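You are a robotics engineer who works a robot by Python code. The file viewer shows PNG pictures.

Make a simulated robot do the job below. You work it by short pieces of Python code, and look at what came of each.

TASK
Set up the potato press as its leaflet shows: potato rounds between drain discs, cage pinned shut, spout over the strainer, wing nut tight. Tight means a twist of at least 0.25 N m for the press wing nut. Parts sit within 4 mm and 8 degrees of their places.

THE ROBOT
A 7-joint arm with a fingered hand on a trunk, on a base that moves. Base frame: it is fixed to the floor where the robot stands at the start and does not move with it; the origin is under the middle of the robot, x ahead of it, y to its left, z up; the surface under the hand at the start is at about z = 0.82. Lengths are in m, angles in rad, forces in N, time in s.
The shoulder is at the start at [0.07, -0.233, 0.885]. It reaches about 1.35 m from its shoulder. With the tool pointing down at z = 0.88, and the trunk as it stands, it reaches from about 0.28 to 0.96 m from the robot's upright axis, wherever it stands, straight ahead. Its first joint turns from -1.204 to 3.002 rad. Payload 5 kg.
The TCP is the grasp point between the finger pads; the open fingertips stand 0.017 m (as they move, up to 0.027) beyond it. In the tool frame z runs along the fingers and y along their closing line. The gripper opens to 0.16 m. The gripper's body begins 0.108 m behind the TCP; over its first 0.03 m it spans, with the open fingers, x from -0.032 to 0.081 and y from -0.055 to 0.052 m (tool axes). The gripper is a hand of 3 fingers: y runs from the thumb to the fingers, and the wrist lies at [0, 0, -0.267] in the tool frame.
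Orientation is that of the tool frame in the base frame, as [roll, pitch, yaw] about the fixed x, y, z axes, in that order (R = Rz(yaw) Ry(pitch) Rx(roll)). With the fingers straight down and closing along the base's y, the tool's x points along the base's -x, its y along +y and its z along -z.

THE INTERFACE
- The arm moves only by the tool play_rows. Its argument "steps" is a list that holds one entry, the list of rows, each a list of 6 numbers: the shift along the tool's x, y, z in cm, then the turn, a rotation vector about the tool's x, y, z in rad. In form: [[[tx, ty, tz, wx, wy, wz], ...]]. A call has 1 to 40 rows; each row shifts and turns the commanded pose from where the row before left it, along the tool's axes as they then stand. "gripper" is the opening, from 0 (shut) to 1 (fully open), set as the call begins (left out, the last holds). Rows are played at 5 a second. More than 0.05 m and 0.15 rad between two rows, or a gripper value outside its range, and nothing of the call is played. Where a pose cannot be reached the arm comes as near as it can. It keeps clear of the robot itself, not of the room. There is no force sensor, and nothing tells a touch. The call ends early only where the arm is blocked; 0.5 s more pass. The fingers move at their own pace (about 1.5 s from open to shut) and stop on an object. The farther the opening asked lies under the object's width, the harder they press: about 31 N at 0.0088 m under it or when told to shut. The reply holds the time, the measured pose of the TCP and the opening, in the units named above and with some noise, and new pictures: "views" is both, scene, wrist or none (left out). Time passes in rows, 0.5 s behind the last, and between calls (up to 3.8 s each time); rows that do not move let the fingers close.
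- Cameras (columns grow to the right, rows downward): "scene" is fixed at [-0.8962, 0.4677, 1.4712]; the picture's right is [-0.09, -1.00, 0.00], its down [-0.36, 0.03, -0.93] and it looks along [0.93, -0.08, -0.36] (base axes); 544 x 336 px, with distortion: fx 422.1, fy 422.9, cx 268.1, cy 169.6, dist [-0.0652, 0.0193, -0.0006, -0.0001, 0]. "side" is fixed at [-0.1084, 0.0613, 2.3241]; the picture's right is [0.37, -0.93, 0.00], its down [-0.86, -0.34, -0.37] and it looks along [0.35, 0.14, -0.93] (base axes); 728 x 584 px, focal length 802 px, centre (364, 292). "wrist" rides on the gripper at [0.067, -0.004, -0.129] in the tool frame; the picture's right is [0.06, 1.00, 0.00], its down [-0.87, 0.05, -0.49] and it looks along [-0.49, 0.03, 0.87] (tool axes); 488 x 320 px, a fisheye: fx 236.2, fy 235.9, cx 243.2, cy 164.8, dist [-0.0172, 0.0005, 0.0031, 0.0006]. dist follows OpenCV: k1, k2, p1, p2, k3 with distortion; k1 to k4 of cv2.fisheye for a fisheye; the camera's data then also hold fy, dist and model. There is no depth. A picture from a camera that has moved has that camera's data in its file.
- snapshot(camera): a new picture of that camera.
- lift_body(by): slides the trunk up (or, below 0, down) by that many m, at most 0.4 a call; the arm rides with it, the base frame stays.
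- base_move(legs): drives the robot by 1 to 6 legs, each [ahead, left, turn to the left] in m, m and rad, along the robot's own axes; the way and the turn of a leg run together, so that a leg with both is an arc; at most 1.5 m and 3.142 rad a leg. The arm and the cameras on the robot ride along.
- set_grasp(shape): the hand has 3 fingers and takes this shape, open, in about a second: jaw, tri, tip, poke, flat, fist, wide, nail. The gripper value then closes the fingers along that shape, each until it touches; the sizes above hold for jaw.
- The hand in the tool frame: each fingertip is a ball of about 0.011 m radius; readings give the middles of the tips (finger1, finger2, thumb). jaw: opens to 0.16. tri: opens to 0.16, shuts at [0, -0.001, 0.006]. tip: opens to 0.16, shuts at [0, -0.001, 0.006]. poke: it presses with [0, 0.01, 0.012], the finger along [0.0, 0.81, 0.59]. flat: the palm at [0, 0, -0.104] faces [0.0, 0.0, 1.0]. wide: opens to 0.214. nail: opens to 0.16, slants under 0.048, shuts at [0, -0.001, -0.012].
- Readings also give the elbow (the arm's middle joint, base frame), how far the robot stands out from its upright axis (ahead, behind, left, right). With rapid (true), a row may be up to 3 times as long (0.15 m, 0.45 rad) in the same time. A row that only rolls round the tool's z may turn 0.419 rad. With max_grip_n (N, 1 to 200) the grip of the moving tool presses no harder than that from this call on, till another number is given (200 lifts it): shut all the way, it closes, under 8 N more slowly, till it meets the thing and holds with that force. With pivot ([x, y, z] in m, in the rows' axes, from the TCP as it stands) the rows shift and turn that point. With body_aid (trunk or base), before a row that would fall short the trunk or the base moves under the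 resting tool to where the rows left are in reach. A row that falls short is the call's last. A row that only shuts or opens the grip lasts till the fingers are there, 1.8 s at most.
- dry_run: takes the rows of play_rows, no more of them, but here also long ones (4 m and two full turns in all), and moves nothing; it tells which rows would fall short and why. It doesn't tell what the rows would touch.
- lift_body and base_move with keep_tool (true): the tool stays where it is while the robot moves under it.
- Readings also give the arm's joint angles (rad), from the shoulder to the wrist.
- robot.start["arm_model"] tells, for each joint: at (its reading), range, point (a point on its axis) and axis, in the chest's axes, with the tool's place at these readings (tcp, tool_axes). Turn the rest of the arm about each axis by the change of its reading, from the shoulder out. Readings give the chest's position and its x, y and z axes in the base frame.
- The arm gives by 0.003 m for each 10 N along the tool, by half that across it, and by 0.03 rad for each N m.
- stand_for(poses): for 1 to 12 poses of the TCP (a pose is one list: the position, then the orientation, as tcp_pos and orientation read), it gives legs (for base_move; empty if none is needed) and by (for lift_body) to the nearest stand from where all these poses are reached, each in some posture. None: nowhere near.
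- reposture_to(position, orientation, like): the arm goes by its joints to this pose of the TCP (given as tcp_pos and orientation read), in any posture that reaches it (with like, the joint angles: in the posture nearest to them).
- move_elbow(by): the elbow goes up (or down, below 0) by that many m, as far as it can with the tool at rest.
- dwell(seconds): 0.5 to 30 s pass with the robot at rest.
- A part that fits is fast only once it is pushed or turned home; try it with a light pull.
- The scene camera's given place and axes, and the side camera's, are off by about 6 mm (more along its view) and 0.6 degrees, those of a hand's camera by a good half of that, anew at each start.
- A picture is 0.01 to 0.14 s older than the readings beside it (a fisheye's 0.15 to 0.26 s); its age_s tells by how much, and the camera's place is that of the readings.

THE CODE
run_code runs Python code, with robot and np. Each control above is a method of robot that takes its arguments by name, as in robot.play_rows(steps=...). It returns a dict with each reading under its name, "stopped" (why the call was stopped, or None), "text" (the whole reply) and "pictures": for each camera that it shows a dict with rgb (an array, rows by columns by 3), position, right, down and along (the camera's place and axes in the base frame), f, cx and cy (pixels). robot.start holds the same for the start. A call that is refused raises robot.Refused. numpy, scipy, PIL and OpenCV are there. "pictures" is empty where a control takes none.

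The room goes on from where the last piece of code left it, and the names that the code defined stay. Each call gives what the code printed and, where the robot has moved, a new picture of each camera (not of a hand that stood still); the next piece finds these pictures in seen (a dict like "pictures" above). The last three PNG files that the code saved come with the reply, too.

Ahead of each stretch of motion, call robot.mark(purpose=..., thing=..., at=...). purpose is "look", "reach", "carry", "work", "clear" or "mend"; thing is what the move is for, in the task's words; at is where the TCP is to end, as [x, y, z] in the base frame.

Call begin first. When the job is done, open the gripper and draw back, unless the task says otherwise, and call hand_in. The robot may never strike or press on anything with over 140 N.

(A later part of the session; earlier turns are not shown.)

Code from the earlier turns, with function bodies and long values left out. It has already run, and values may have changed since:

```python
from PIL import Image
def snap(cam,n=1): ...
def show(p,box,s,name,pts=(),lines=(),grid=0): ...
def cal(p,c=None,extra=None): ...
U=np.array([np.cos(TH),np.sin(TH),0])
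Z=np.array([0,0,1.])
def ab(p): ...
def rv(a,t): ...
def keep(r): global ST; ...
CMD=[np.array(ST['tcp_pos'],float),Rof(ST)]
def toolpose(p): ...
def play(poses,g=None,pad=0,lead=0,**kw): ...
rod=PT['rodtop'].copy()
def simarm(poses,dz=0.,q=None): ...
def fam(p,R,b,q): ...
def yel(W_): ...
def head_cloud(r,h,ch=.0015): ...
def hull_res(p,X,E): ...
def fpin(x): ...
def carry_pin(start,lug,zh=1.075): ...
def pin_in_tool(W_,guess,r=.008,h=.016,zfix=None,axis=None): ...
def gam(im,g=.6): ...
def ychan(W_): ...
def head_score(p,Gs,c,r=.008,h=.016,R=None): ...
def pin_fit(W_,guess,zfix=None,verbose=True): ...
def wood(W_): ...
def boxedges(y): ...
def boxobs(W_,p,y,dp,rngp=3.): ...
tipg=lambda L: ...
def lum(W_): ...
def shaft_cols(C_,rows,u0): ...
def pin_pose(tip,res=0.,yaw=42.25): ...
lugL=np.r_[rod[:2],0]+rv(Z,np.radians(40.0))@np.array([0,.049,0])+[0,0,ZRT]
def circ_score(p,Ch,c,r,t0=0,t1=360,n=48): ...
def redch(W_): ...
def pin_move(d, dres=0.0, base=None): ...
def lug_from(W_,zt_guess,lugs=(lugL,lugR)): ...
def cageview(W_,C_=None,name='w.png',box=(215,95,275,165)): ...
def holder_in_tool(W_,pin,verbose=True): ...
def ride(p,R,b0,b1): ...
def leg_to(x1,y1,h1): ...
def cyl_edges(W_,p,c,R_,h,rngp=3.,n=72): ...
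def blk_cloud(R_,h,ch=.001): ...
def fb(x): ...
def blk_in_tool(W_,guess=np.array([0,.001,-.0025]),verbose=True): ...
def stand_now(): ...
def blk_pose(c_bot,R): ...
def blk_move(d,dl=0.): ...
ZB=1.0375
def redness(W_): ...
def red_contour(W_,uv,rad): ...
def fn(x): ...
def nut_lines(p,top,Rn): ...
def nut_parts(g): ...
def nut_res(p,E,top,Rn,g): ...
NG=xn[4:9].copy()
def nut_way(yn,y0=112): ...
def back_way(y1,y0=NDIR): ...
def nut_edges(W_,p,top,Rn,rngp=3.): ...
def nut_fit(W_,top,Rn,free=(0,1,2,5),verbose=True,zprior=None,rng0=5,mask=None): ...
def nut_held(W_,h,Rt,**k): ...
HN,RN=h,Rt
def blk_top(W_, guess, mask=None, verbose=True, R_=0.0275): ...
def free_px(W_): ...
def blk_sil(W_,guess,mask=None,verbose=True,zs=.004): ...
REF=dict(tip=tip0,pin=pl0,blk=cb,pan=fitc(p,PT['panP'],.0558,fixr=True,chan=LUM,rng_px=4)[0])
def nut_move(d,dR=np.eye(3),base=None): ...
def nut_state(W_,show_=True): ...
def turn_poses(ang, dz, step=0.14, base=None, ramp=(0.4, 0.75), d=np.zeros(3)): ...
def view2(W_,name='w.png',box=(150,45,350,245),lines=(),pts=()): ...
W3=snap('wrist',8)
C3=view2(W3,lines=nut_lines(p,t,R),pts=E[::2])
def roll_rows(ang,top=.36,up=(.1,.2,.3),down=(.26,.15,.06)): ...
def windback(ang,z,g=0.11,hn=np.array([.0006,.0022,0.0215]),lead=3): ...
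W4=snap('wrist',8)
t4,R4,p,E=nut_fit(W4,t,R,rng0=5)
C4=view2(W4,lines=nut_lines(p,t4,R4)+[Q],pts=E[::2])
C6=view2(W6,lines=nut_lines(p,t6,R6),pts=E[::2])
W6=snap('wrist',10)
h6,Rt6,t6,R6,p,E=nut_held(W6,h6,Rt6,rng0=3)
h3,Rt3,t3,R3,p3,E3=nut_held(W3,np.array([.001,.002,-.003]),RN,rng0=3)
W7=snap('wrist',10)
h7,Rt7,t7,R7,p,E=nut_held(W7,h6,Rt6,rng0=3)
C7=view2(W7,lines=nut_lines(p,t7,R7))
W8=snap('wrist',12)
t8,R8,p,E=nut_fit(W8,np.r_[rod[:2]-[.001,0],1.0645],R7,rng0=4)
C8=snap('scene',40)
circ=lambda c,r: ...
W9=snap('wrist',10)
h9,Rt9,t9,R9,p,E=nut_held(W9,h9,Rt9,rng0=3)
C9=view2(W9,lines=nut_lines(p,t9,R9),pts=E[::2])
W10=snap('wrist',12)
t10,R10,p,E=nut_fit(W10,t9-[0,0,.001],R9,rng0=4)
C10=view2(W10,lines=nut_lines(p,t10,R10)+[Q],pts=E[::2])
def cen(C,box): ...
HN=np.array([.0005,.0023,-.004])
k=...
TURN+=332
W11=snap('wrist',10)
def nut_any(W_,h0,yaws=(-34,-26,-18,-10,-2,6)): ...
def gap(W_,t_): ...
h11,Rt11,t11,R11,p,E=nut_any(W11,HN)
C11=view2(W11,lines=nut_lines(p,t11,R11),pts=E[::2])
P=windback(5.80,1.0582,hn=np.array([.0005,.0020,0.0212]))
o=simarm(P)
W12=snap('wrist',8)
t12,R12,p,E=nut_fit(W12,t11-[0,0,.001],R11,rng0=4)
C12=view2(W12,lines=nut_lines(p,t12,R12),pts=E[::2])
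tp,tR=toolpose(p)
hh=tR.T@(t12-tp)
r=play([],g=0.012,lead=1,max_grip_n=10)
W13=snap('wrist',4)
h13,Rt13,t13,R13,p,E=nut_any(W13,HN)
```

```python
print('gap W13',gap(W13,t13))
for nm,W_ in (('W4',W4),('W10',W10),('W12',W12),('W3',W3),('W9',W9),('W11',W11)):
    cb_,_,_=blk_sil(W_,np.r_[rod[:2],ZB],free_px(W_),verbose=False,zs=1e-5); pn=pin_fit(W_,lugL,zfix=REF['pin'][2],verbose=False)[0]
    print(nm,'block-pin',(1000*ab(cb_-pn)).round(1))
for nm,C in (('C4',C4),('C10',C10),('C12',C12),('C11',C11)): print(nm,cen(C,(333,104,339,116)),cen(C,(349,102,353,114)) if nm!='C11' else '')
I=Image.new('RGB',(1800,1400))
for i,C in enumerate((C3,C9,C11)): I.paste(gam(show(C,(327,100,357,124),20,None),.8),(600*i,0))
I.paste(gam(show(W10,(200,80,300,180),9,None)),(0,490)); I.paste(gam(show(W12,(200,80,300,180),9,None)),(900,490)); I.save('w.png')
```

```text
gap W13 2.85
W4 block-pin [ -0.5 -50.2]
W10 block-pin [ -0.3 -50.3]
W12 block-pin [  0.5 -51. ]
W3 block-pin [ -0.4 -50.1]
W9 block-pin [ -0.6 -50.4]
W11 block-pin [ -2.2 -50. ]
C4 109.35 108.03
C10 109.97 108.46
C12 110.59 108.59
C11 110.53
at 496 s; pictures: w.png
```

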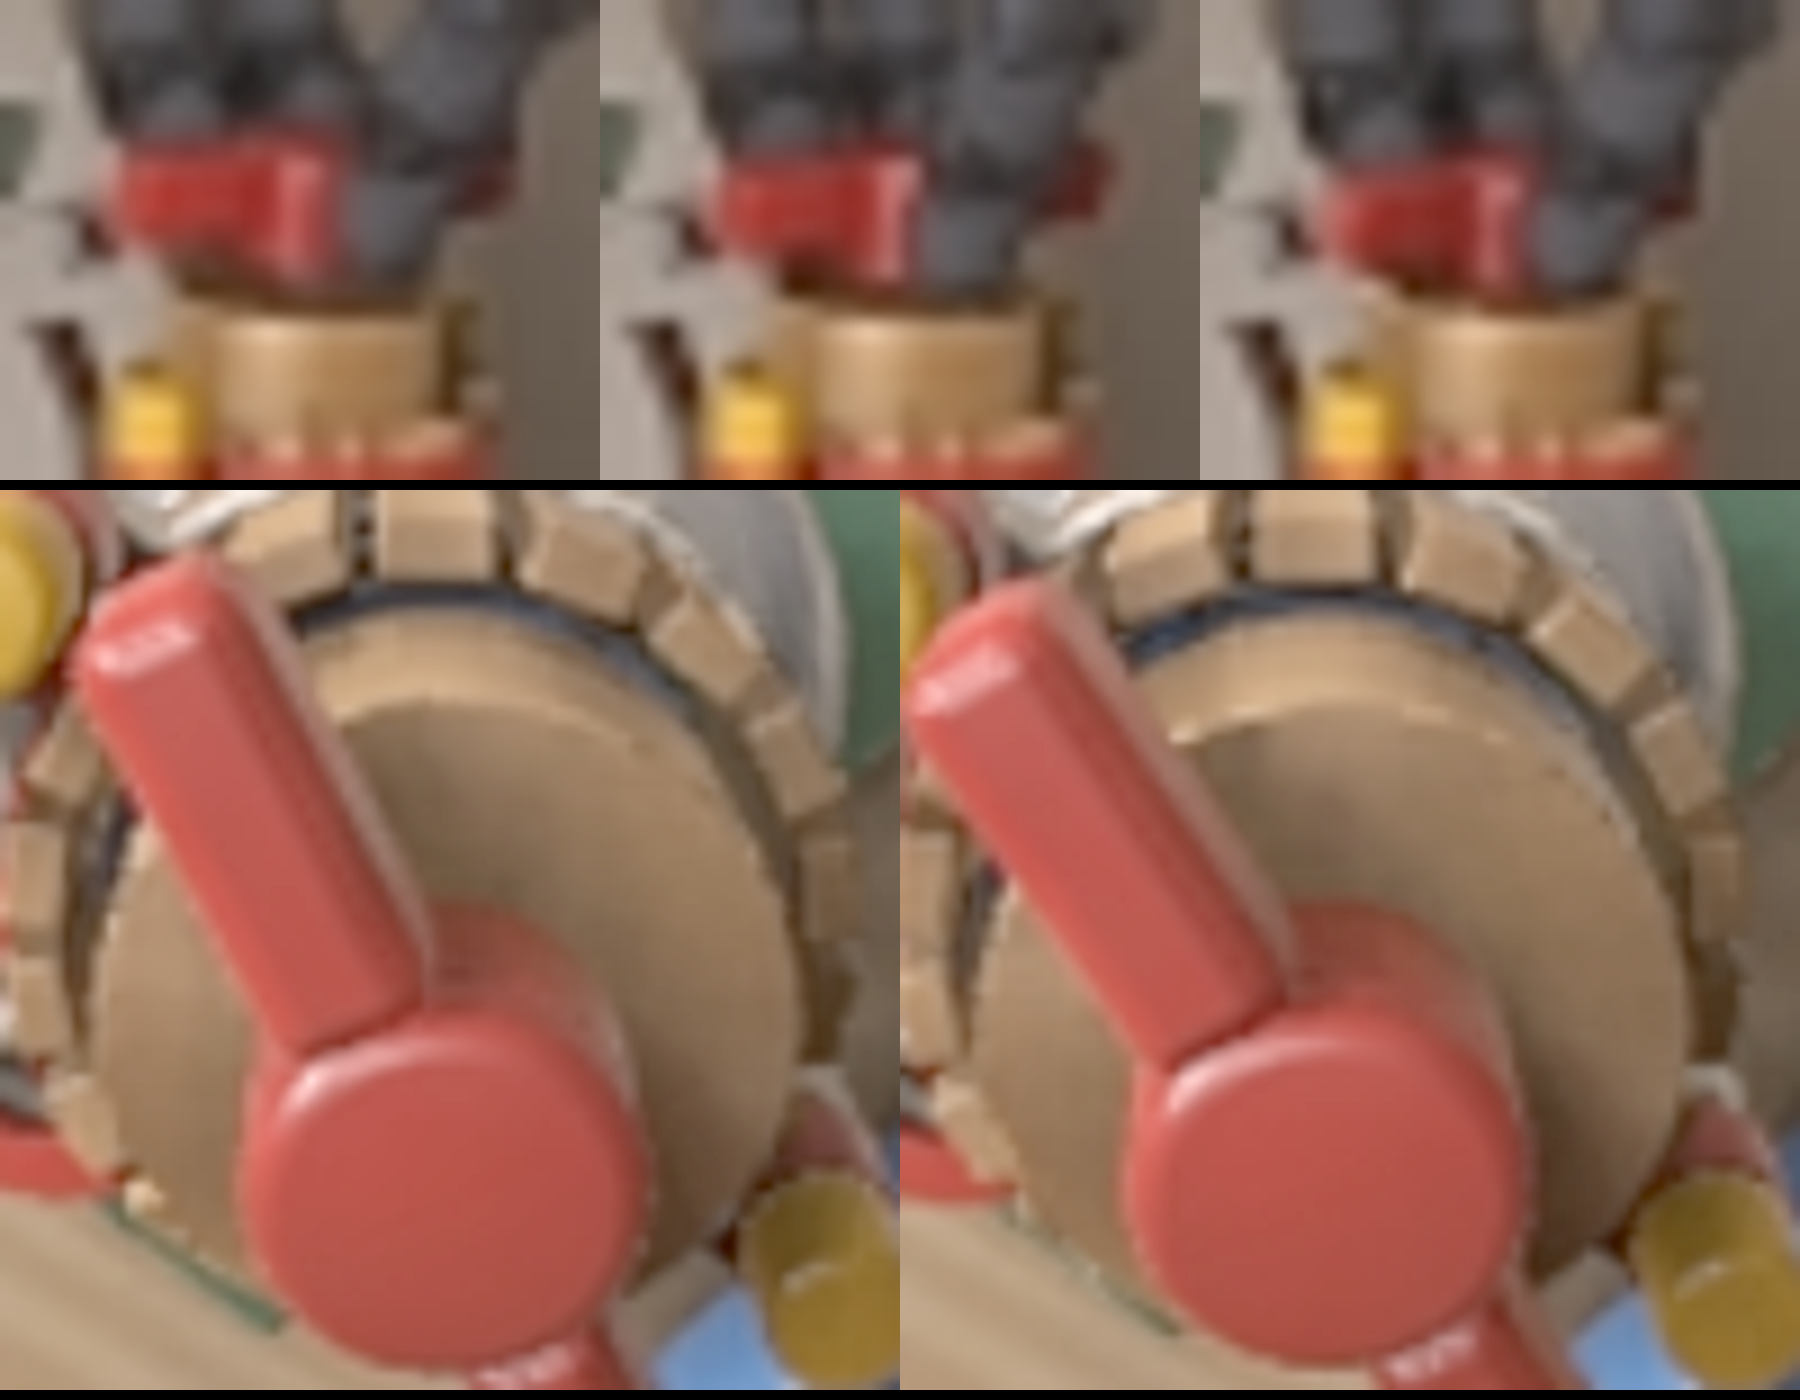

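```python
C13=snap('scene',16)
for nm,C in (('C3',C3),('C4',C4),('C9',C9),('C10',C10),('C11',C11),('C12',C12),('C13',C13)):
    f=C['f32']@[.3,.59,.11]; f=f*100/f[122:140,336:348].mean()
    print(nm); print(np.c_[np.arange(113,119),f[113:119,333:352].round().astype(int)])
```

```text
C3
[[113 130 118  72  47  47  42  46  56  80  70  53  47  49  40  34  50  74  70  67]
 [114 130 129  97  48  40  42  42  42  53  58  50  48  44  41  42  59  73  70  67]
 [115 129 126 117 109  92  76  72  57  55  54  49  46  49  50  51  69  52  50  67]
 [116 132 129 116 104 105 127 150 166 150 132 116 113 112 104  99  84  44  58  67]
 [117 131 114 108 102 100 120 139 151 143 127 113 109 103  97  94  79  39  53  65]
 [118  94  77  97 101  97 118 134 143 134 118 106 102  98  94  92  78  35  43  60]]
C4
[[113 132 119  77  63  65  65  69  77  75  71  63  44  40  48  56  67  71  70  69]
 [114 131 129 103  67  60  62  67  73  75  69  59  46  43  41  42  50  66  67  69]
 [115 130 126 116 106  91  88  83  51  48  50  43  46  47  47  79  73  52  50  68]
 [116 133 130 116 104 103 123 128  80  54  52  68  98  99  93  87  76  44  58  69]
 [117 131 113 109 102  99 119 137 125 101  92  96  97  93  88  84  73  37  53  67]
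 [118  93  74  94 101  96 116 132 135 125 113 100  93  90  87  85  71  34  44  62]]
C9
[[113 126 111  77  34  30  37  49  72  94  61  63  65  59  51  45  69  73  71  69]
 [114 131 129  95  36  30  38  40  47  46  48  50  46  40  35  43  53  67  67  68]
 [115 130 126 119 111  92  73  71  61  59  57  51  48  54  45  51  69  50  50  67]
 [116 132 129 117 106 106 128 152 168 150 131 116 112 111 105  99  86  44  58  68]
 [117 130 110 109 103 101 121 140 153 145 127 112 107 102  98  93  81  39  53  66]
 [118  93  70  96 102  98 118 135 144 135 119 106 100  96  94  93  79  37  44  60]]
C10
[[113 127 112  69  51  55  57  48  54  74  77  74  70  56  41  59  67  70  71  69]
 [114 131 130  97  55  51  56  52  59  73  76  73  68  54  43  48  60  73  72  68]
 [115 130 125 114 105  91  79  79  64  69  77  73  66  50  50  67  71  54  50  68]
 [116 132 129 113 102 101 123 145 136  70  58  60  54  59  87  91  78  44  58  69]
 [117 131 114 106 100  97 117 137 148  89  49  51  53  79  91  89  76  39  54  67]
 [118  96  79  95  98  94 116 133 140 122  92  87  85  90  91  88  75  40  48  63]]
C11
[[113 122  96  63  40  35  37  33  52  84  62  46  59  64  52  40  55  75  70  66]
 [114 129 127 131  89  34  37  39  49  58  54  41  43  40  31  29  54  78  75  68]
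 [115 128 122 111 115  96  89  84  92  64  55  52  47  59  62  75  78  52  53  65]
 [116 131 128 111  97 101 123 146 163 157 137 121 113 105  99  92  76  46  60  68]
 [117 129 109 104  97  98 119 138 150 142 124 109 104  97  93  86  70  39  55  65]
 [118  90  69  92  96  96 116 133 142 132 117 104  98  92  88  83  67  33  45  60]]
C12
[[113 123 100  73  58  54  52  39  54  74  76  73  68  49  44  50  59  73  70  68]
 [114 129 127 131  97  51  56  55  59  73  75  72  66  47  36  36  41  67  66  69]
 [115 129 122 106 110  93 101  88  73  72  75  71  64  44  54  60  66  53  52  67]
 [116 131 128 108  94  97 118 139 118  73  57  59  54  61  85  85  64  45  59  69]
 [117 130 113 101  93  95 114 134 142  79  47  50  57  77  84  81  64  38  55  66]
 [118  94  78  90  93  93 114 130 140 115  91  86  85  85  83  78  64  35  47  62]]
C13
[[113 120 104  72  41  39  39  43  52  68  64  58  41  31  29  39  54  73  71  69]
 [114 129 128 127  82  36  44  51  55  43  41  43  33  28  23  23  36  65  64  69]
 [115 128 122 113 115 101 103  90  96  62  58  52  40  36  52  67  79  56  55  67]
 [116 131 128 113 101 104 125 145 161 153 132 116 113 109 102  94  78  48  62  69]
 [117 129 109 107 102 101 119 137 148 139 121 107 104  99  95  89  73  41  57  67]
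 [118  90  71  95 100  98 117 133 141 128 112 100  98  94  91  89  71  36  46  62]]
at 496 s; pictures: none, as the robot has not moved
```

```python
yaw_of=lambda Rt:(np.degrees(np.arctan2(Rt[1,0],Rt[0,0]))+90)%180-90
HN=np.array([.0005,.0020,-.003])
cur=dict(h=h13,y=yaw_of(Rt13)); HIST=[]
def step(deg,dz=0.,d=np.zeros(3),**kw):
    P=turn_poses(np.radians(deg),dz,step=0.149,ramp=(0.7,),d=d)
    r=play(P,pad=1,**kw); W_=snap('wrist',3)
    best=None
    for y in (cur['y']-deg*.9,cur['y']-deg*.45,cur['y'],cur['y']+7):
        try: o=nut_held(W_,cur['h'],rv(Z,np.radians(y-3.7))@RN,rng0=5,verbose=False,zprior=(1.0625,.002))
        except Exception as e: continue
        e=nut_res(o[4],o[5],o[2],o[3],NG); sc=(np.abs(e)<.6).sum()
        if best is None or sc>best[0]: best=(sc,o)
    o=nut_held(W_,best[1][0],best[1][1],rng0=3,zprior=(1.0625,.002)); y=yaw_of(o[1]); dy=y-cur['y']; cur.update(h=o[0],y=y,o=o,W=W_)
    HIST.append((deg,y,r['fingertips'])); print('   step',deg,'in-tool yaw',round(y,1),'change',round(dy,1),'tips y',[f[1] for f in r['fingertips']],'left',r["joints allow a turn about the tool's z of"][0])
    return dy,r
robot.mark(purpose='work',thing='wing nut',at=[float(x) for x in CMD[0].round(4)])
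for i in range(5):
    deg=18 if cur['y']<-18 else 25
    dy,r=step(deg,d=-U*0.0003 if i<3 else np.zeros(3)); TURN+=deg+dy
    if dy<-4 or cur['y']<-32 or r['stopped']: break
o=cur['o']; C14=view2(cur['W'],lines=nut_lines(o[4],o[2],o[3]),pts=o[5][::2])
```

```text
t 497.3 tcp [0.7117, 0.0109, 1.0594] ab [ 0.5341 -0.4705] yaw -119.55 lean [0.0074 0.0038] w 0.0227 stopped None q [2.716, 0.508, -2.292, 1.911, -1.23, 0.867, -2.635] shelf 0.03 chest tilt [0.005, -0.0016]
   rows 4 err mm (a,b,z) [1.1 0.2 1.2] rot mrad [-0.6 -5.  -0.9]
top [0.7117 0.0118 1.0644] ab [ 0.5348 -0.4698] dir 84.03 | in tool [-1.2  0.1 -3.6] yaw -23.64 axis [ 0.0008 -0.0011] med 0.3 92
   step 18 in-tool yaw -23.6 change 1.6 tips y [0.0158, 0.0223, -0.0226] left 5.585
t 498.3 tcp [0.7128, 0.0116, 1.0589] ab [ 0.5354 -0.4707] yaw -137.43 lean [0.0054 0.0015] w 0.0223 stopped None q [2.7, 0.51, -2.269, 1.904, -1.26, 0.862, -2.337] shelf 0.027 chest tilt [0.0049, -0.002]
   rows 4 err mm (a,b,z) [ 2.1 -0.3  0.7] rot mrad [-0.1 -2.6  1.2]
top [0.7127 0.0102 1.0624] ab [ 0.5344 -0.4716] dir 63.64 | in tool [-1.2  0.9 -3. ] yaw -20.95 axis [ 0.0005 -0.0001] med 0.21 84
   step 18 in-tool yaw -20.9 change 2.7 tips y [0.0173, 0.0223, -0.0215] left 5.236
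t 499.3 tcp [0.7132, 0.0113, 1.0589] ab [ 0.5355 -0.4712] yaw -155.42 lean [0.0057 0.002 ] w 0.0221 stopped None q [2.676, 0.525, -2.232, 1.901, -1.3, 0.848, -2.033] shelf 0.025 chest tilt [0.0051, -0.0021]
   rows 4 err mm (a,b,z) [ 1.8 -0.9  0.7] rot mrad [ 0.7 -4.   1.4]
top [0.7126 0.0112 1.0645] ab [ 0.5351 -0.4708] dir 45.84 | in tool [-0.6  0.1 -3.7] yaw -21.24 axis [ 0.0006 -0.0006] med 0.26 108
   step 18 in-tool yaw -21.2 change -0.3 tips y [0.016, 0.0223, -0.0215] left 5.061
t 500.2 tcp [0.7128, 0.0115, 1.0592] ab [ 0.5354 -0.4708] yaw -173.58 lean [ 0.0054 -0.003 ] w 0.0219 stopped None q [2.662, 0.531, -2.21, 1.895, -1.326, 0.84, -1.724] shelf 0.024 chest tilt [0.0048, -0.0023]
   rows 4 err mm (a,b,z) [ 1.  -0.3  1. ] rot mrad [-2.4 -1.4 -1.4]
top [0.7133 0.0113 1.0641] ab [ 0.5355 -0.4712] dir 26.2 | in tool [-1.2  0.5 -3.7] yaw -19.77 axis [ 0.001  -0.0009] med 0.42 93
   step 18 in-tool yaw -19.8 change 1.5 tips y [0.016, 0.0223, -0.0215] left 4.712
t 501.1 tcp [0.7132, 0.0114, 1.059] ab [ 0.5356 -0.4711] yaw 168.31 lean [ 0.0026 -0.0073] w 0.022 stopped None q [2.66, 0.527, -2.215, 1.892, -1.326, 0.843, -1.414] shelf 0.022 chest tilt [0.0045, -0.0024]
   rows 4 err mm (a,b,z) [ 0.6 -0.3  0.8] rot mrad [-3.7  2.4 -3.3]
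top [0.7129 0.0119 1.0624] ab [ 0.5357 -0.4706] dir 8.02 | in tool [-2.3  0.9 -2.9] yaw -19.71 axis [ 0.0003 -0.    ] med 0.29 61
   step 18 in-tool yaw -19.7 change 0.1 tips y [0.0172, 0.0223, -0.0215] left 4.363
at 501 s; pictures: scene, wrist, side, w.png
```

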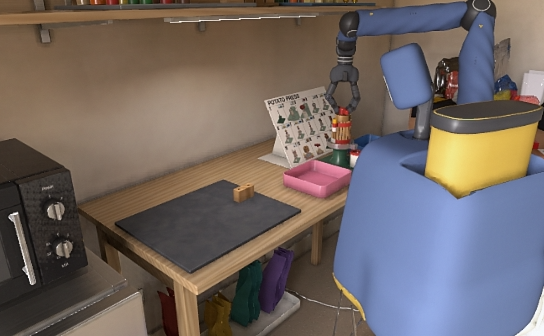

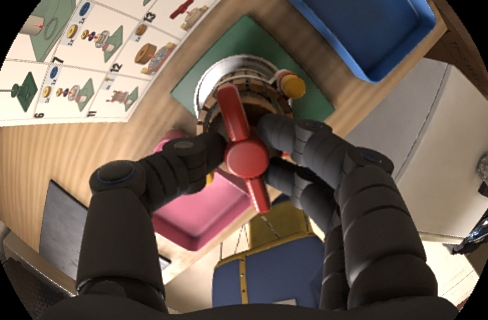

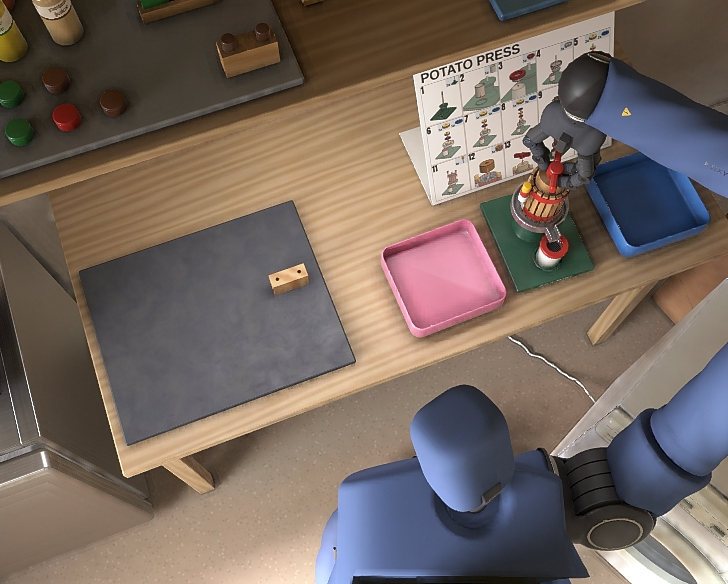

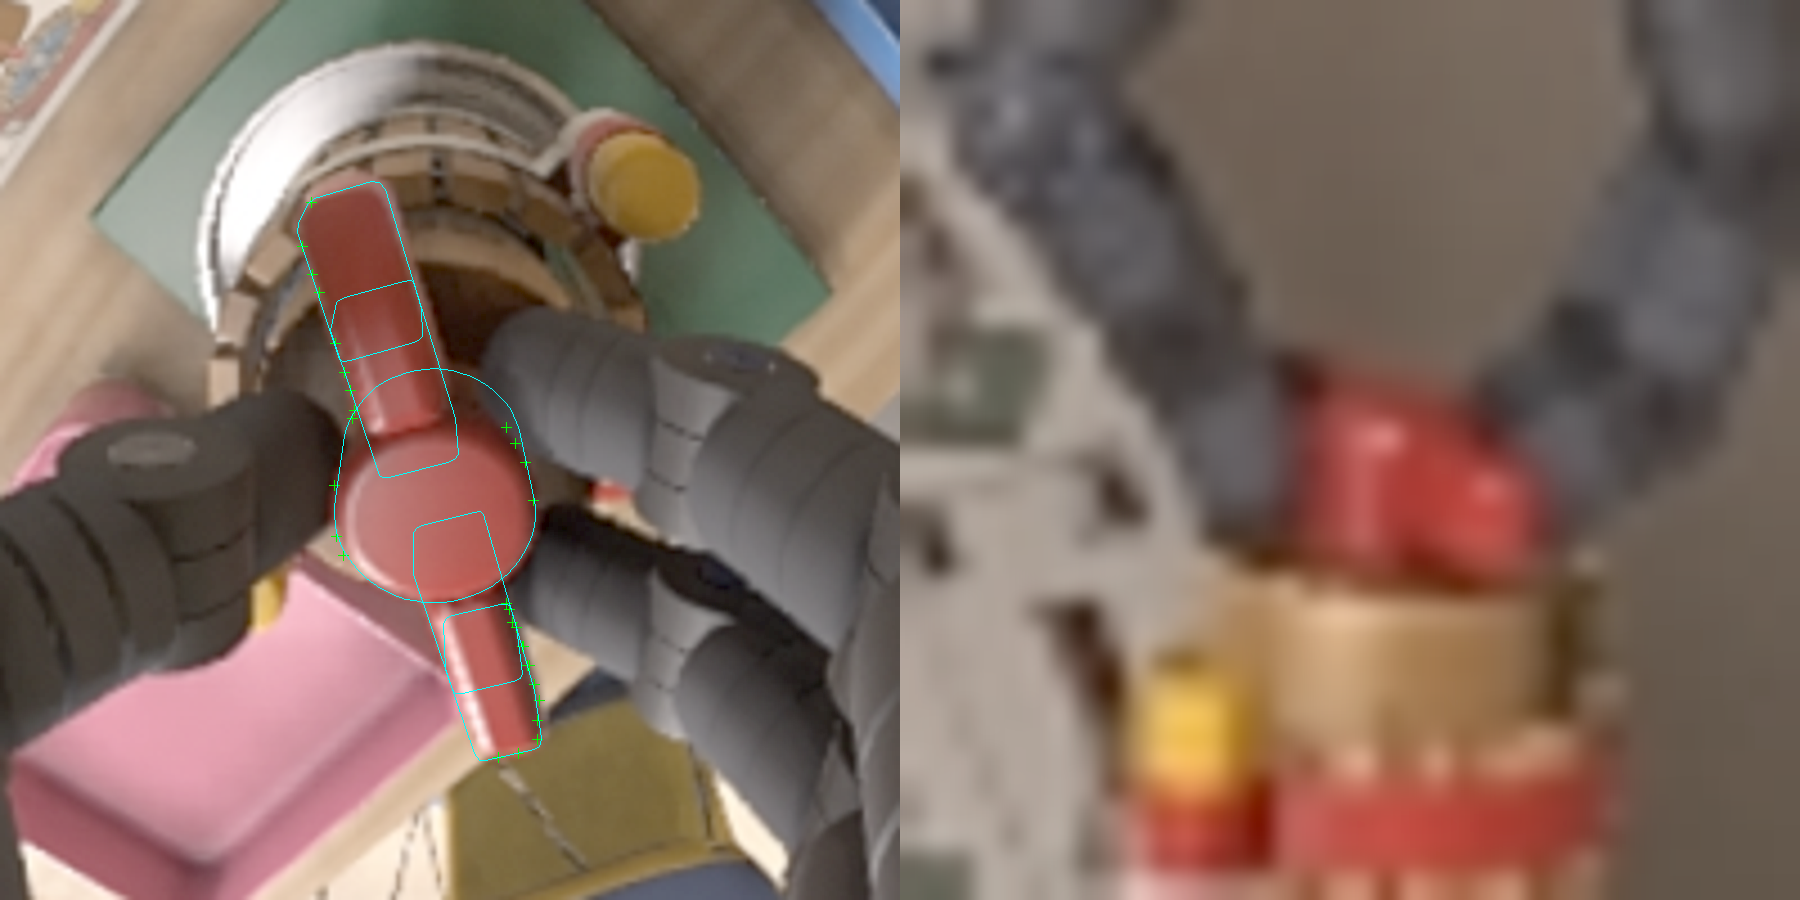

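```python
for i in range(11):
    left=np.degrees(2.95-ST['joint angles'][6])
    if left<12: break
    deg=min(22 if cur['y']<-12 else 28,left)
    dy,r=step(deg,dz=-0.00005); TURN+=deg+dy
    if dy<-4 or cur['y']<-30 or r['stopped']: break
o=cur['o']; C14=view2(cur['W'],lines=nut_lines(o[4],o[2],o[3]),pts=o[5][::2]); print(TURN)
```

```text
t 502.2 tcp [0.7145, 0.0112, 1.059] ab [ 0.5364 -0.4721] yaw 146.31 lean [-0.0001 -0.0055] w 0.0212 stopped None q [2.677, 0.517, -2.241, 1.892, -1.302, 0.857, -1.026] shelf 0.022 chest tilt [0.0047, -0.0025]
   rows 5 err mm (a,b,z) [ 0.9 -0.7  0.9] rot mrad [-1.1  1.9 -3.3]
top [0.7119 0.0107 1.0629] ab [ 0.5341 -0.4708] dir 164.82 | in tool [-2.2  1.1 -2.8] yaw -18.38 axis [ 0.0015 -0.0006] med 0.28 38
   step 22 in-tool yaw -18.4 change 1.3 tips y [0.0172, 0.021, -0.0215] left 4.014
t 503.3 tcp [0.714, 0.0096, 1.0597] ab [ 0.535 -0.473] yaw 124.25 lean [ 0.0023 -0.0045] w 0.0212 stopped None q [2.648, 0.536, -2.194, 1.888, -1.351, 0.838, -0.653] shelf 0.021 chest tilt [0.0046, -0.0024]
   rows 5 err mm (a,b,z) [-0.8 -0.8  1.6] rot mrad [-2.8 -1.5 -4.3]
top [0.7127 0.0112 1.0625] ab [ 0.5351 -0.4709] dir 143.23 | in tool [-2.3  0.7 -2.7] yaw -18.87 axis [ 0.0007 -0.0006] med 0.18 46
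   step 22 in-tool yaw -18.9 change -0.5 tips y [0.0165, 0.021, -0.0223] left 3.665
t 504.4 tcp [0.7137, 0.0091, 1.0599] ab [ 0.5344 -0.4731] yaw 102.42 lean [-0.0044 -0.0061] w 0.0213 stopped None q [2.669, 0.522, -2.231, 1.89, -1.318, 0.855, -0.269] shelf 0.021 chest tilt [0.0044, -0.0025]
   rows 5 err mm (a,b,z) [-1.3 -0.2  1.9] rot mrad [-0.7  4.  -1.4]
top [0.7134 0.0118 1.0641] ab [ 0.5361 -0.4709] dir 120.92 | in tool [-1.3  0.9 -3.6] yaw -18.35 axis [ 0.0015 -0.0008] med 0.14 74
   step 22 in-tool yaw -18.4 change 0.5 tips y [0.0165, 0.021, -0.0223] left 3.316
t 505.6 tcp [0.7148, 0.0091, 1.0608] ab [ 0.5352 -0.4739] yaw 80.48 lean [-0.005  -0.0022] w 0.0212 stopped None q [2.648, 0.539, -2.197, 1.888, -1.347, 0.843, 0.11] shelf 0.02 chest tilt [0.0042, -0.0024]
   rows 5 err mm (a,b,z) [-0.1 -0.2  2.8] rot mrad [ 1.3  1.7 -0.4]
top [0.713  0.0114 1.063 ] ab [ 0.5355 -0.471 ] dir 98.69 | in tool [-1.5  1.1 -3.3] yaw -18.21 axis [-0.0005  0.0004] med 0.34 77
   step 22 in-tool yaw -18.2 change 0.1 tips y [0.0165, 0.021, -0.0223] left 2.793
t 506.6 tcp [0.7147, 0.0089, 1.0609] ab [ 0.535 -0.474] yaw 58.82 lean [-0.0067 -0.0041] w 0.0209 stopped None q [2.662, 0.529, -2.222, 1.888, -1.326, 0.853, 0.492] shelf 0.02 chest tilt [0.0039, -0.0023]
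   rows 5 err mm (a,b,z) [0.3 0.3 3. ] rot mrad [-0.2  4.7  5.6]
top [0.7117 0.0072 1.0668] ab [ 0.5317 -0.4732] dir 75.48 | in tool [ 1.7  1.3 -6.4] yaw -16.66 axis [-0.0003  0.0006] med 0.29 83
   step 22 in-tool yaw -16.7 change 1.5 tips y [0.0164, 0.021, -0.0222] left 2.443
t 507.9 tcp [0.7115, 0.009, 1.0598] ab [ 0.5327 -0.4717] yaw 36.36 lean [-0.0072 -0.0021] w 0.0209 stopped None q [2.66, 0.536, -2.217, 1.892, -1.328, 0.85, 0.887] shelf 0.023 chest tilt [0.0038, -0.002]
   rows 5 err mm (a,b,z) [-1.2  2.8  1.9] rot mrad [ 0.6  4.5 -2.4]
top [0.7145 0.0118 1.0623] ab [ 0.5369 -0.4717] dir 53.32 | in tool [-1.8  1.  -2.5] yaw -16.94 axis [ 0.0012 -0.0008] med 0.29 75
   step 22 in-tool yaw -16.9 change -0.3 tips y [0.016, 0.0204, -0.0222] left 2.094
t 509.2 tcp [0.7119, 0.0083, 1.0602] ab [ 0.5325 -0.4725] yaw 14.76 lean [-0.0055  0.0012] w 0.0208 stopped None q [2.677, 0.529, -2.238, 1.899, -1.3, 0.859, 1.274] shelf 0.025 chest tilt [0.0042, -0.0018]
   rows 5 err mm (a,b,z) [-0.6  2.   2.4] rot mrad [1.3 2.2 4.5]
top [0.7144 0.011  1.0607] ab [ 0.5362 -0.4722] dir 31.34 | in tool [-2.6  1.1 -1.5] yaw -16.55 axis [ 0.0013 -0.0007] med 0.21 80
   step 22 in-tool yaw -16.6 change 0.4 tips y [0.016, 0.0204, -0.0222] left 1.745
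t 510.4 tcp [0.7115, 0.0085, 1.06] ab [ 0.5324 -0.4721] yaw -7.2 lean [-0.0005  0.0118] w 0.0209 stopped None q [2.656, 0.548, -2.199, 1.901, -1.332, 0.838, 1.656] shelf 0.027 chest tilt [0.004, -0.0014]
   rows 5 err mm (a,b,z) [-0.   2.1  2.2] rot mrad [ 5.6 -7.2  5.3]
top [0.7109 0.0103 1.0651] ab [ 0.5331 -0.4703] dir 8.0 | in tool [ 1.2  1.  -5.1] yaw -15.23 axis [0.0005 0.    ] med 0.19 90
   step 22 in-tool yaw -15.2 change 1.3 tips y [0.016, 0.0204, -0.0222] left 1.396
t 511.6 tcp [0.7103, 0.0111, 1.0588] ab [ 0.5332 -0.4694] yaw -29.31 lean [-0.0011  0.0082] w 0.0209 stopped None q [2.674, 0.536, -2.224, 1.904, -1.306, 0.85, 2.049] shelf 0.027 chest tilt [0.0045, -0.0017]
   rows 5 err mm (a,b,z) [1.4 4.2 1.1] rot mrad [ 3.7 -3.1  3.3]
top [0.7146 0.0112 1.0624] ab [ 0.5365 -0.4722] dir 166.45 | in tool [-2.6  1.3 -1. ] yaw -15.74 axis [0.0002 0.    ] med 0.21 76
   step 22 in-tool yaw -15.7 change -0.5 tips y [0.016, 0.0204, -0.0222] left 0.873
t 512.9 tcp [0.7101, 0.0116, 1.0588] ab [ 0.5334 -0.4689] yaw -51.31 lean [-0.0002  0.0076] w 0.0208 stopped None q [2.651, 0.548, -2.19, 1.901, -1.34, 0.838, 2.426] shelf 0.025 chest tilt [0.0046, -0.0013]
   rows 5 err mm (a,b,z) [1.9 4.  1.1] rot mrad [ 3.4 -2.3  3.3]
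top [0.7138 0.0101 1.0621] ab [ 0.5352 -0.4724] dir 143.58 | in tool [-1.6  1.4 -2.1] yaw -14.89 axis [ 0.001  -0.0006] med 0.17 74
   step 22 in-tool yaw -14.9 change 0.9 tips y [0.016, 0.0204, -0.0222] left 0.524
t 514.1 tcp [0.7106, 0.0114, 1.06] ab [ 0.5337 -0.4693] yaw -73.26 lean [0.0042 0.0054] w 0.0208 stopped None q [2.669, 0.538, -2.217, 1.906, -1.311, 0.843, 2.819] shelf 0.026 chest tilt [0.0047, -0.0012]
   rows 5 err mm (a,b,z) [2.1 2.7 2.4] rot mrad [ 0.1 -3.5  4.2]
top [0.7141 0.0106 1.0623] ab [ 0.5357 -0.4723] dir 121.23 | in tool [-1.3  1.5 -2.3] yaw -14.48 axis [ 0.0015 -0.0003] med 0.15 81
   step 22 in-tool yaw -14.5 change 0.4 tips y [0.016, 0.0204, -0.0222] left 0.175
1519.741048669995
at 514 s; pictures: scene, wrist, side, w.png
```

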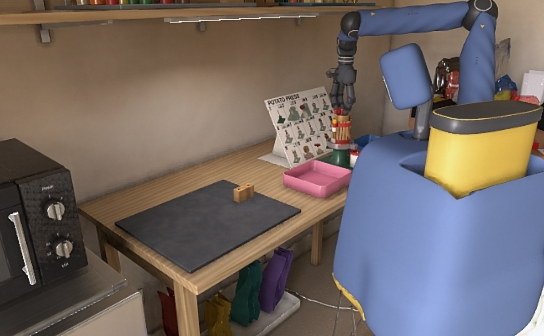

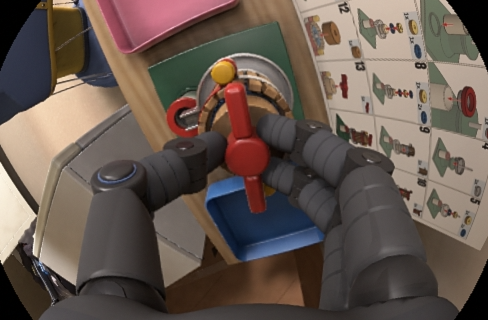

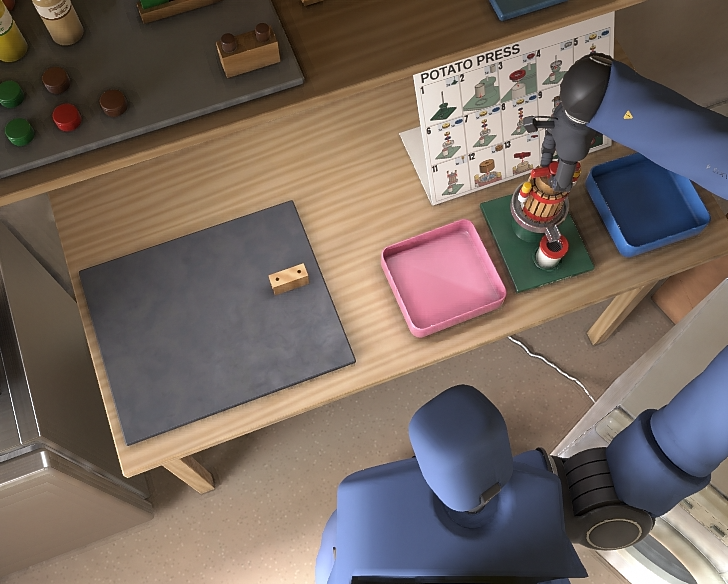

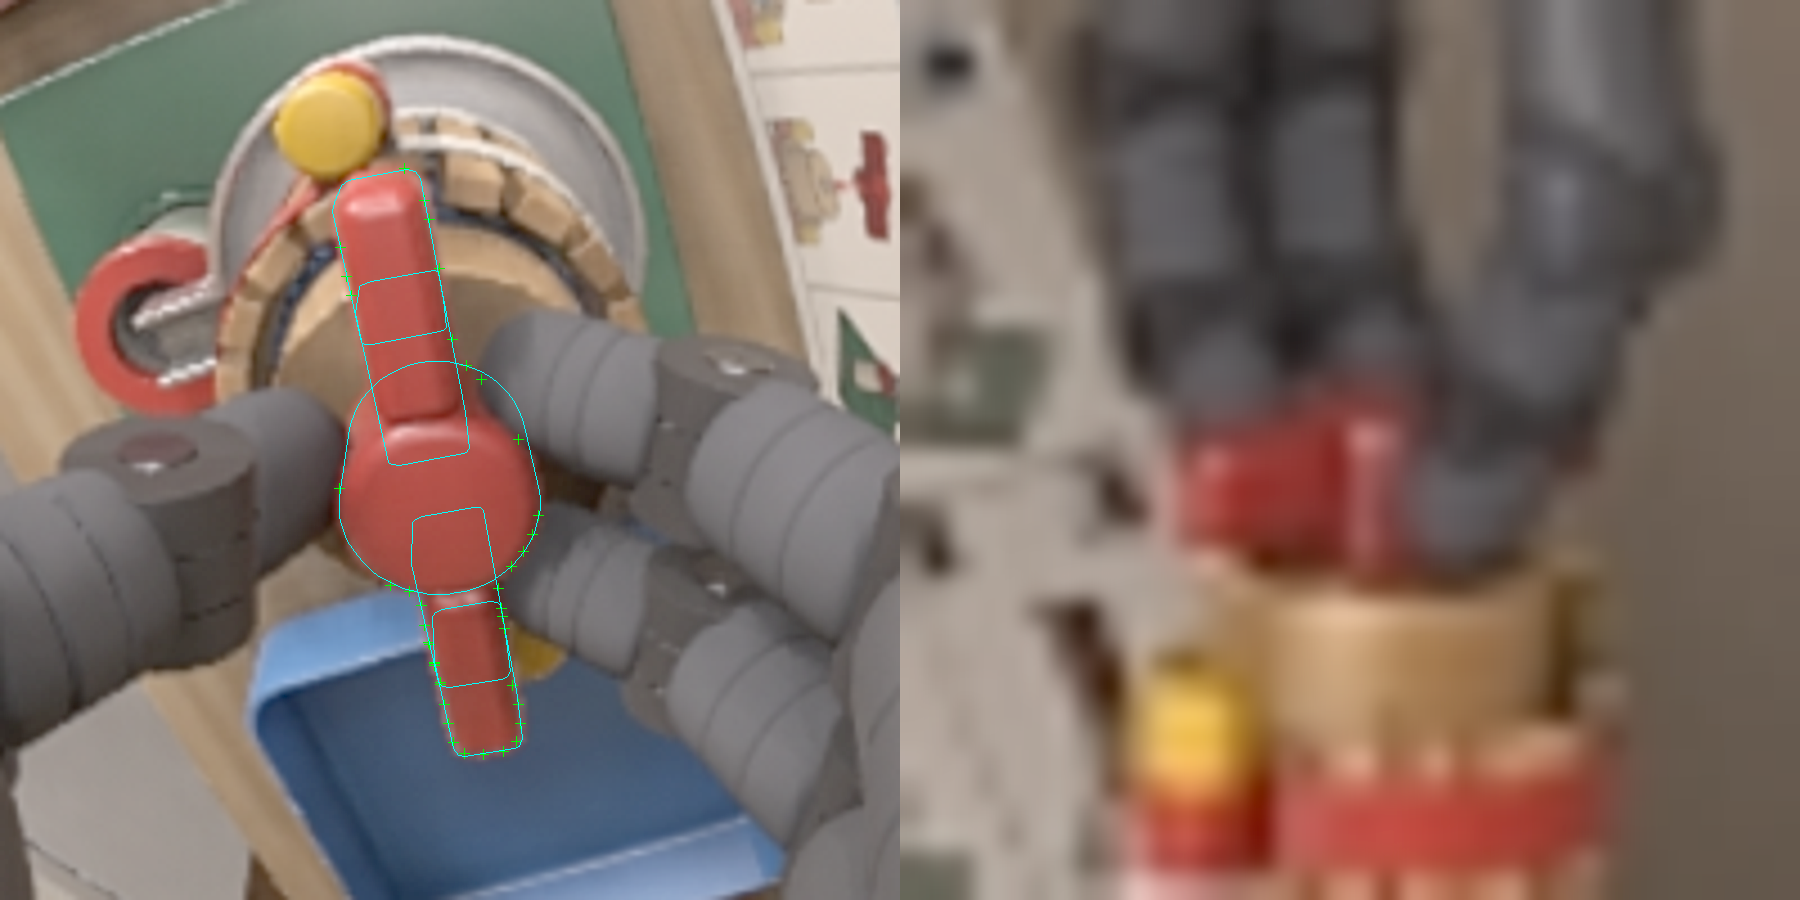

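```python
W14=snap('wrist',10); h14,Rt14,t14,R14,p,E=nut_held(W14,cur['h'],cur['o'][1],rng0=3)
print('gap',gap(W14,t14),'before',gap(W11,t11),gap(W9,t9),gap(W6,t6),gap(W3,t3))
cb_,_,_=blk_sil(W14,np.r_[rod[:2],ZB],free_px(W14),verbose=False,zs=1e-5); pn=pin_fit(W14,lugL,zfix=REF['pin'][2],verbose=False)[0]; print('block-pin',(1000*ab(cb_-pn)).round(1))
C14=snap('scene',20)
for nm,C in (('C6',C6),('C7',C7),('C8',C8),('C14',C14)): print(nm,cen(C,(333,104,339,116)))
for nm,C in (('C6',C6),('C11',C11),('C14',C14)):
    f=C['f32']@[.3,.59,.11]; f=f*100/f[122:140,336:348].mean()
    print(nm); print(np.c_[np.arange(106,119),f[106:119,333:352].round().astype(int)])
I=Image.new('RGB',(1800,1400))
for i,C in enumerate((C6,C11,C14)): I.paste(gam(show(C,(327,100,357,124),20,None),.8),(600*i,0))
I.paste(gam(show(W6,(200,60,300,160),9,None)),(0,490)); I.paste(gam(show(W14,(200,60,300,160),9,None)),(900,490)); I.save('w.png')
```

```text
top [0.7141 0.0105 1.0621] ab [ 0.5356 -0.4724] dir 121.23 | in tool [-1.4  1.5 -2.1] yaw -14.48 axis [ 0.0015 -0.0003] med 0.18 81
gap 0.46 before 1.56 3.28 5.0 5.29
block-pin [ -1.8 -50.2]
C6 110.48
C7 110.49
C8 110.49
C14 111.2
C6
[[106  49  67  69  65  51  27  39  51  51  52  46  43  46  50  58  58  53  40  50]
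 [107  55  66  67  62  54  37  41  49  50  48  47  45  48  40  34  38  37  31  58]
 [108  79  56  62  60  53  50  49  49  79  84  54  45  48  35  34  34  33  43  68]
 [109  94  63  91  92  52  50  45  39  65  69  61  57  50  47  50  42  26  54  73]
 [110 113  62  85  83  49  45  43  39  64  58  65  70  66  59  52  43  66  71  69]
 [111 123  92  86  83  48  45  43  39  66  57  66  69  64  55  43  53  72  69  68]
 [112 125 116  88  78  47  48  47  48  73  59  59  65  60  48  41  70  71  68  67]
 [113 128 117  80  53  42  45  48  53  76  57  47  56  48  36  38  68  70  69  67]
 [114 130 128  97  46  38  40  44  46  54  60  52  45  36  40  46  59  72  70  69]
 [115 130 126 122 114  91  73  69  60  58  54  50  51  52  52  53  70  55  52  67]
 [116 132 129 120 108 105 126 150 164 148 129 116 113 111 104  99  84  44  60  69]
 [117 131 114 112 106 100 120 139 151 143 126 113 109 101  97  94  80  40  54  67]
 [118  94  77 100 104  97 118 134 142 133 119 106 102  97  94  93  78  41  47  61]]
C11
[[106  33  52  67  64  54  32  25  29  53  54  49  38  46  55  67  65  60  52  35]
 [107  42  58  66  60  57  40  30  35  44  49  46  36  41  44  43  49  49  41  29]
 [108  80  58  61  61  58  53  51  64  74  67  52  41  43  44  31  34  36  35  31]
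 [109 102  79  69  63  61  56  51  55  97  96  55  47  43  37  32  33  33  33  36]
 [110 103  89  64  52  53  49  46  55  87  71  58  66  58  49  56  52  33  25  38]
 [111  96  77  57  52  53  50  46  52  79  61  61  68  68  61  55  44  47  59  69]
 [112  96  74  52  48  49  46  41  54  84  61  58  68  66  60  50  48  73  71  68]
 [113 122  96  63  40  35  37  33  52  84  62  46  59  64  52  40  55  75  70  66]
 [114 129 127 131  89  34  37  39  49  58  54  41  43  40  31  29  54  78  75  68]
 [115 128 122 111 115  96  89  84  92  64  55  52  47  59  62  75  78  52  53  65]
 [116 131 128 111  97 101 123 146 163 157 137 121 113 105  99  92  76  46  60  68]
 [117 129 109 104  97  98 119 138 150 142 124 109 104  97  93  86  70  39  55  65]
 [118  90  69  92  96  96 116 133 142 132 117 104  98  92  88  83  67  33  45  60]]
C14
[[106  42  59  67  63  50  25  31  45  56  56  46  39  49  61  71  67  60  52  47]
 [107  50  65  67  64  54  43  52  46  54  55  46  33  40  44  53  61  52  41  47]
 [108  83  60  65  62  54  47  54  58  62  58  49  39  44  39  37  41  38  32  57]
 [109  97  58  62  57  57  57  56  53 110  89  51  42  45  36  36  36  35  38  68]
 [110 115  74 100  71  62  60  55  46  84  72  58  58  46  45  50  49  38  45  68]
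 [111 125  94  82  58  54  56  53  47  79  65  64  69  68  62  58  50  59  67  70]
 [112 120  94  80  58  54  56  51  50  77  58  62  68  65  58  50  52  75  70  69]
 [113 124  89  70  51  46  46  39  47  80  58  55  64  61  53  47  62  74  70  68]
 [114 130 127 132  86  35  38  39  47  66  50  43  45  45  34  39  62  81  78  68]
 [115 130 125 115 118  97  82  86  96  70  58  57  47  46  59  74  77  54  55  66]
 [116 132 130 114 102 105 125 147 163 157 138 122 113 107 100  93  77  47  62  69]
 [117 131 114 108 101 101 120 139 151 143 125 110 105  99  94  88  73  40  57  67]
 [118  95  77  95  99  99 119 135 143 134 118 104 100  92  89  85  69  34  47  61]]
at 514 s; pictures: w.png
```

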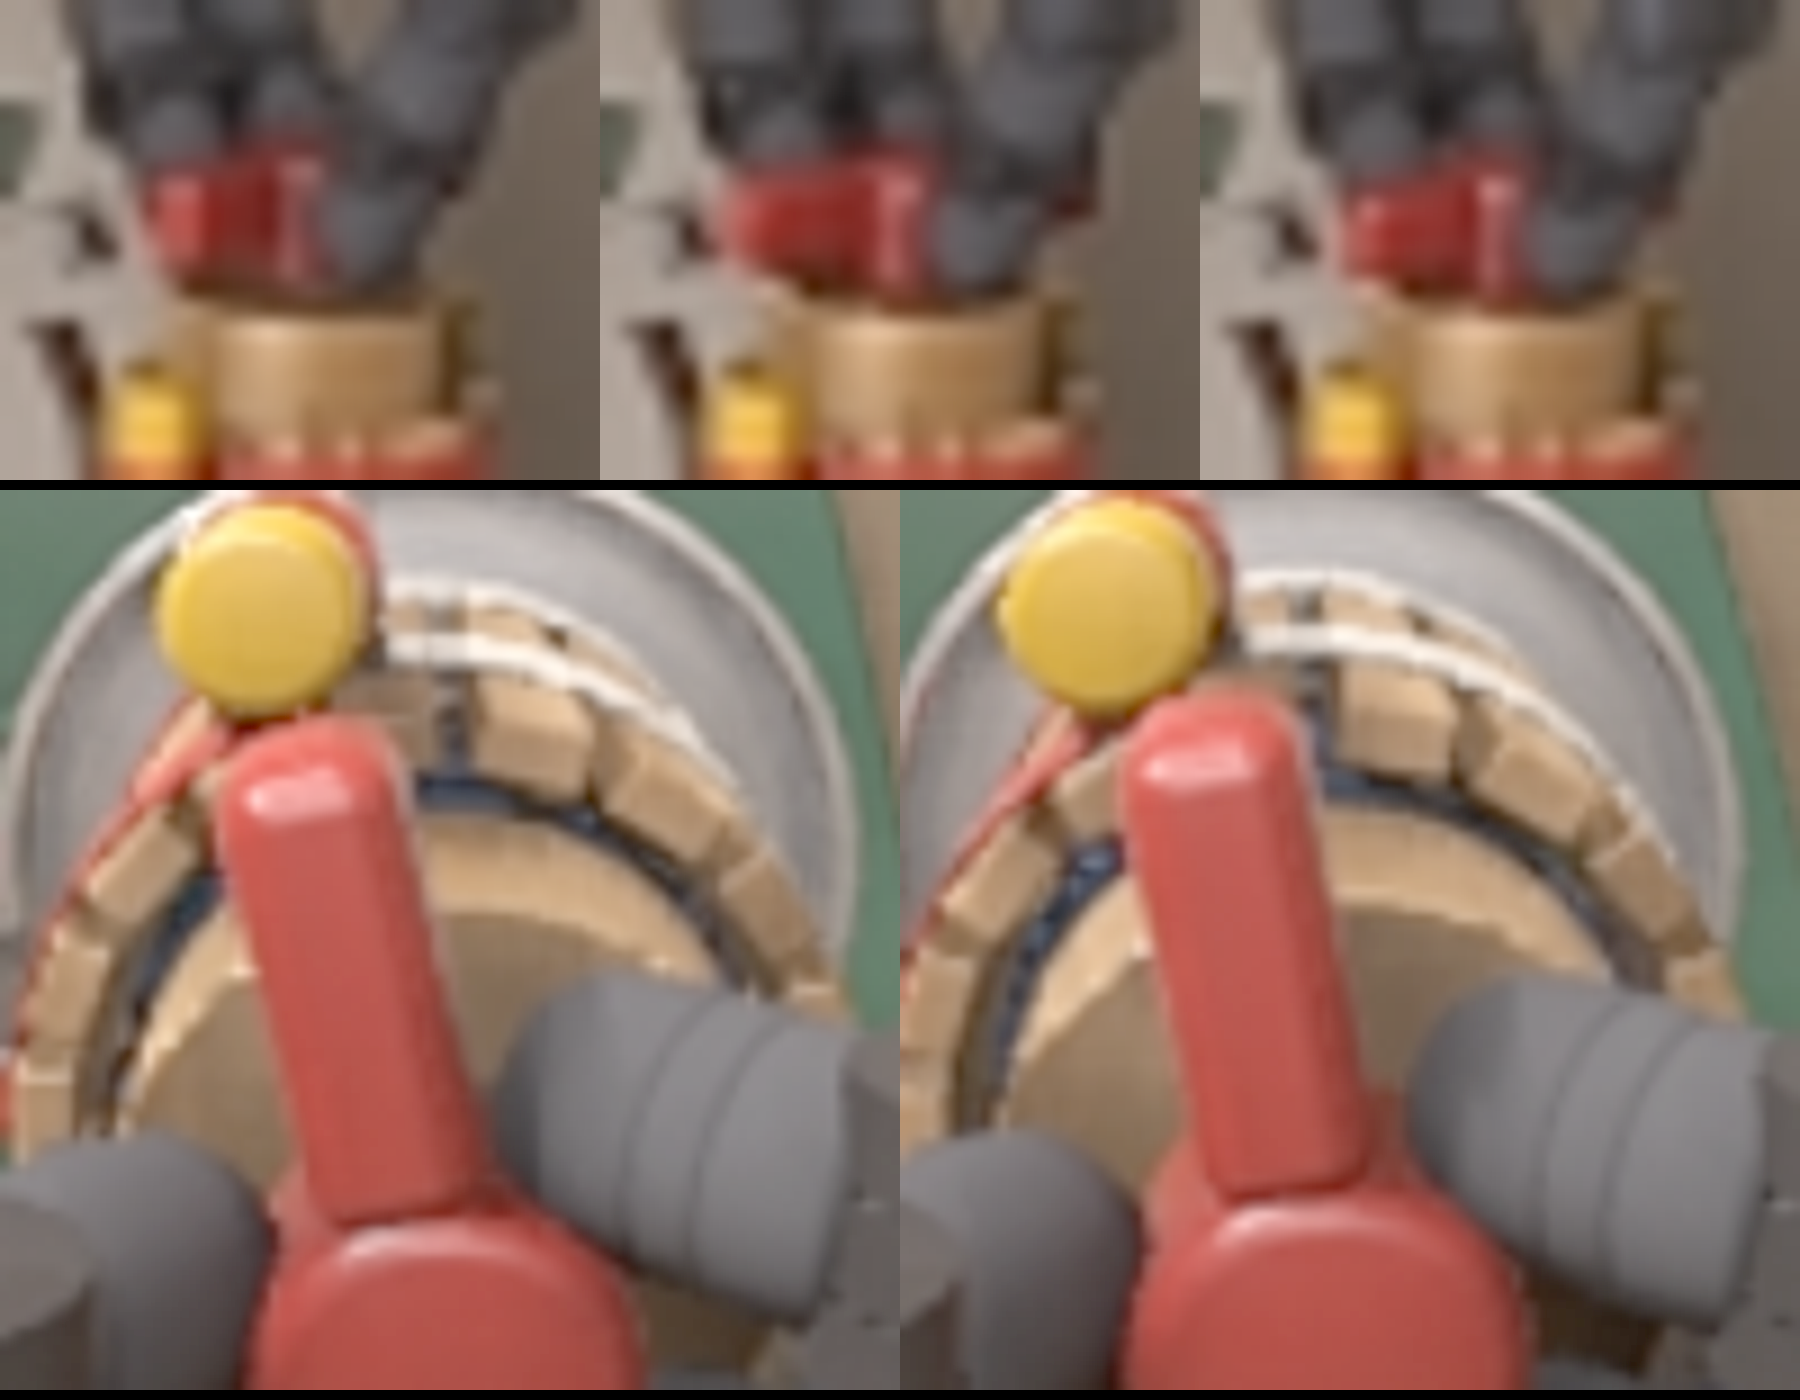

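```python
NAX=(CMD[0]+CMD[1]@(HN+[0,0,NG[1]]))[:2].copy(); print(NAX); NAX=NAX+np.array([0.0006,0.0002])
P=windback(np.radians(196),1.0572,hn=np.array([.0003,.0020,0.0207]))
o=simarm(P); print(len(P),o[-1][1].round(2),min(x[0] for x in o)); print(P[-1][0],CMD[0])
robot.mark(purpose='reach',thing='wing nut',at=[float(x) for x in P[-1][0].round(4)])
r=play(P,g=0.106)
W15=snap('wrist',8)
t15,R15,p,E=nut_fit(W15,t14,R14,rng0=4,zprior=(1.0618,.001))
print('gap',gap(W15,t15), r["joints allow a turn about the tool's z of"])
C15=view2(W15,lines=nut_lines(p,t15,R15),pts=E[::2])
tp,tR=toolpose(p); hh=tR.T@(t15-tp)
assert abs(hh[0])<.004 and abs(hh[1]-.002)<.003
r=play([],g=0.012,lead=1,max_grip_n=10); print(r['fingertips'])
W16=snap('wrist',4); h16,Rt16,t16,R16,p,E=nut_held(W16,hh,tR.T@R15,rng0=4,zprior=(1.0618,.001))
cur.update(h=h16,y=yaw_of(Rt16))
```

```text
[0.7126 0.0091]
16 [ 2.86  0.37 -2.57  1.94 -0.89  0.96 -0.48] 0.023471947589094044
[0.7147 0.0106 1.0572] [0.7108 0.008  1.0576]
t 517.8 tcp [0.7153, 0.0117, 1.0605] ab [ 0.5373 -0.4723] yaw 122.42 lean [0.0031 0.0055] w 0.1033 stopped None q [2.71, 0.504, -2.293, 1.901, -1.234, 0.873, -0.586] shelf 0.025 chest tilt [0.0044, -0.0022]
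   rows 16 err mm (a,b,z) [1.2 0.5 3.3] rot mrad [ 0.9 -2.7 -1.4]
top [0.7143 0.0083 1.063 ] ab [ 0.5343 -0.4742] dir 121.76 | in tool [ 1.2  2.5 -2.4] yaw 0.64 axis [-0.0044  0.0021] med 0.12 56
gap 2.17 [3.491, -2.443]
t 520.1 tcp [0.715, 0.0119, 1.0597] ab [ 0.5373 -0.4719] yaw 122.3 lean [0.0012 0.0067] w 0.0189 stopped None q [2.71, 0.504, -2.293, 1.901, -1.234, 0.873, -0.583] shelf 0.025 chest tilt [0.0042, -0.0021]
   rows 1 err mm (a,b,z) [1.1 0.8 2.5] rot mrad [ 3.  -2.1 -3.4]
[[0.0151, 0.0179, 0.0058], [-0.015, 0.0182, 0.0062], [0.0004, -0.0221, 0.0037]]
top [0.7117 0.011  1.0636] ab [ 0.5342 -0.4703] dir 121.26 | in tool [-0.8  2.  -2.8] yaw 0.98 axis [-0.0045  0.0021] med 0.25 52
at 520 s; pictures: scene, wrist, side, w.png
```

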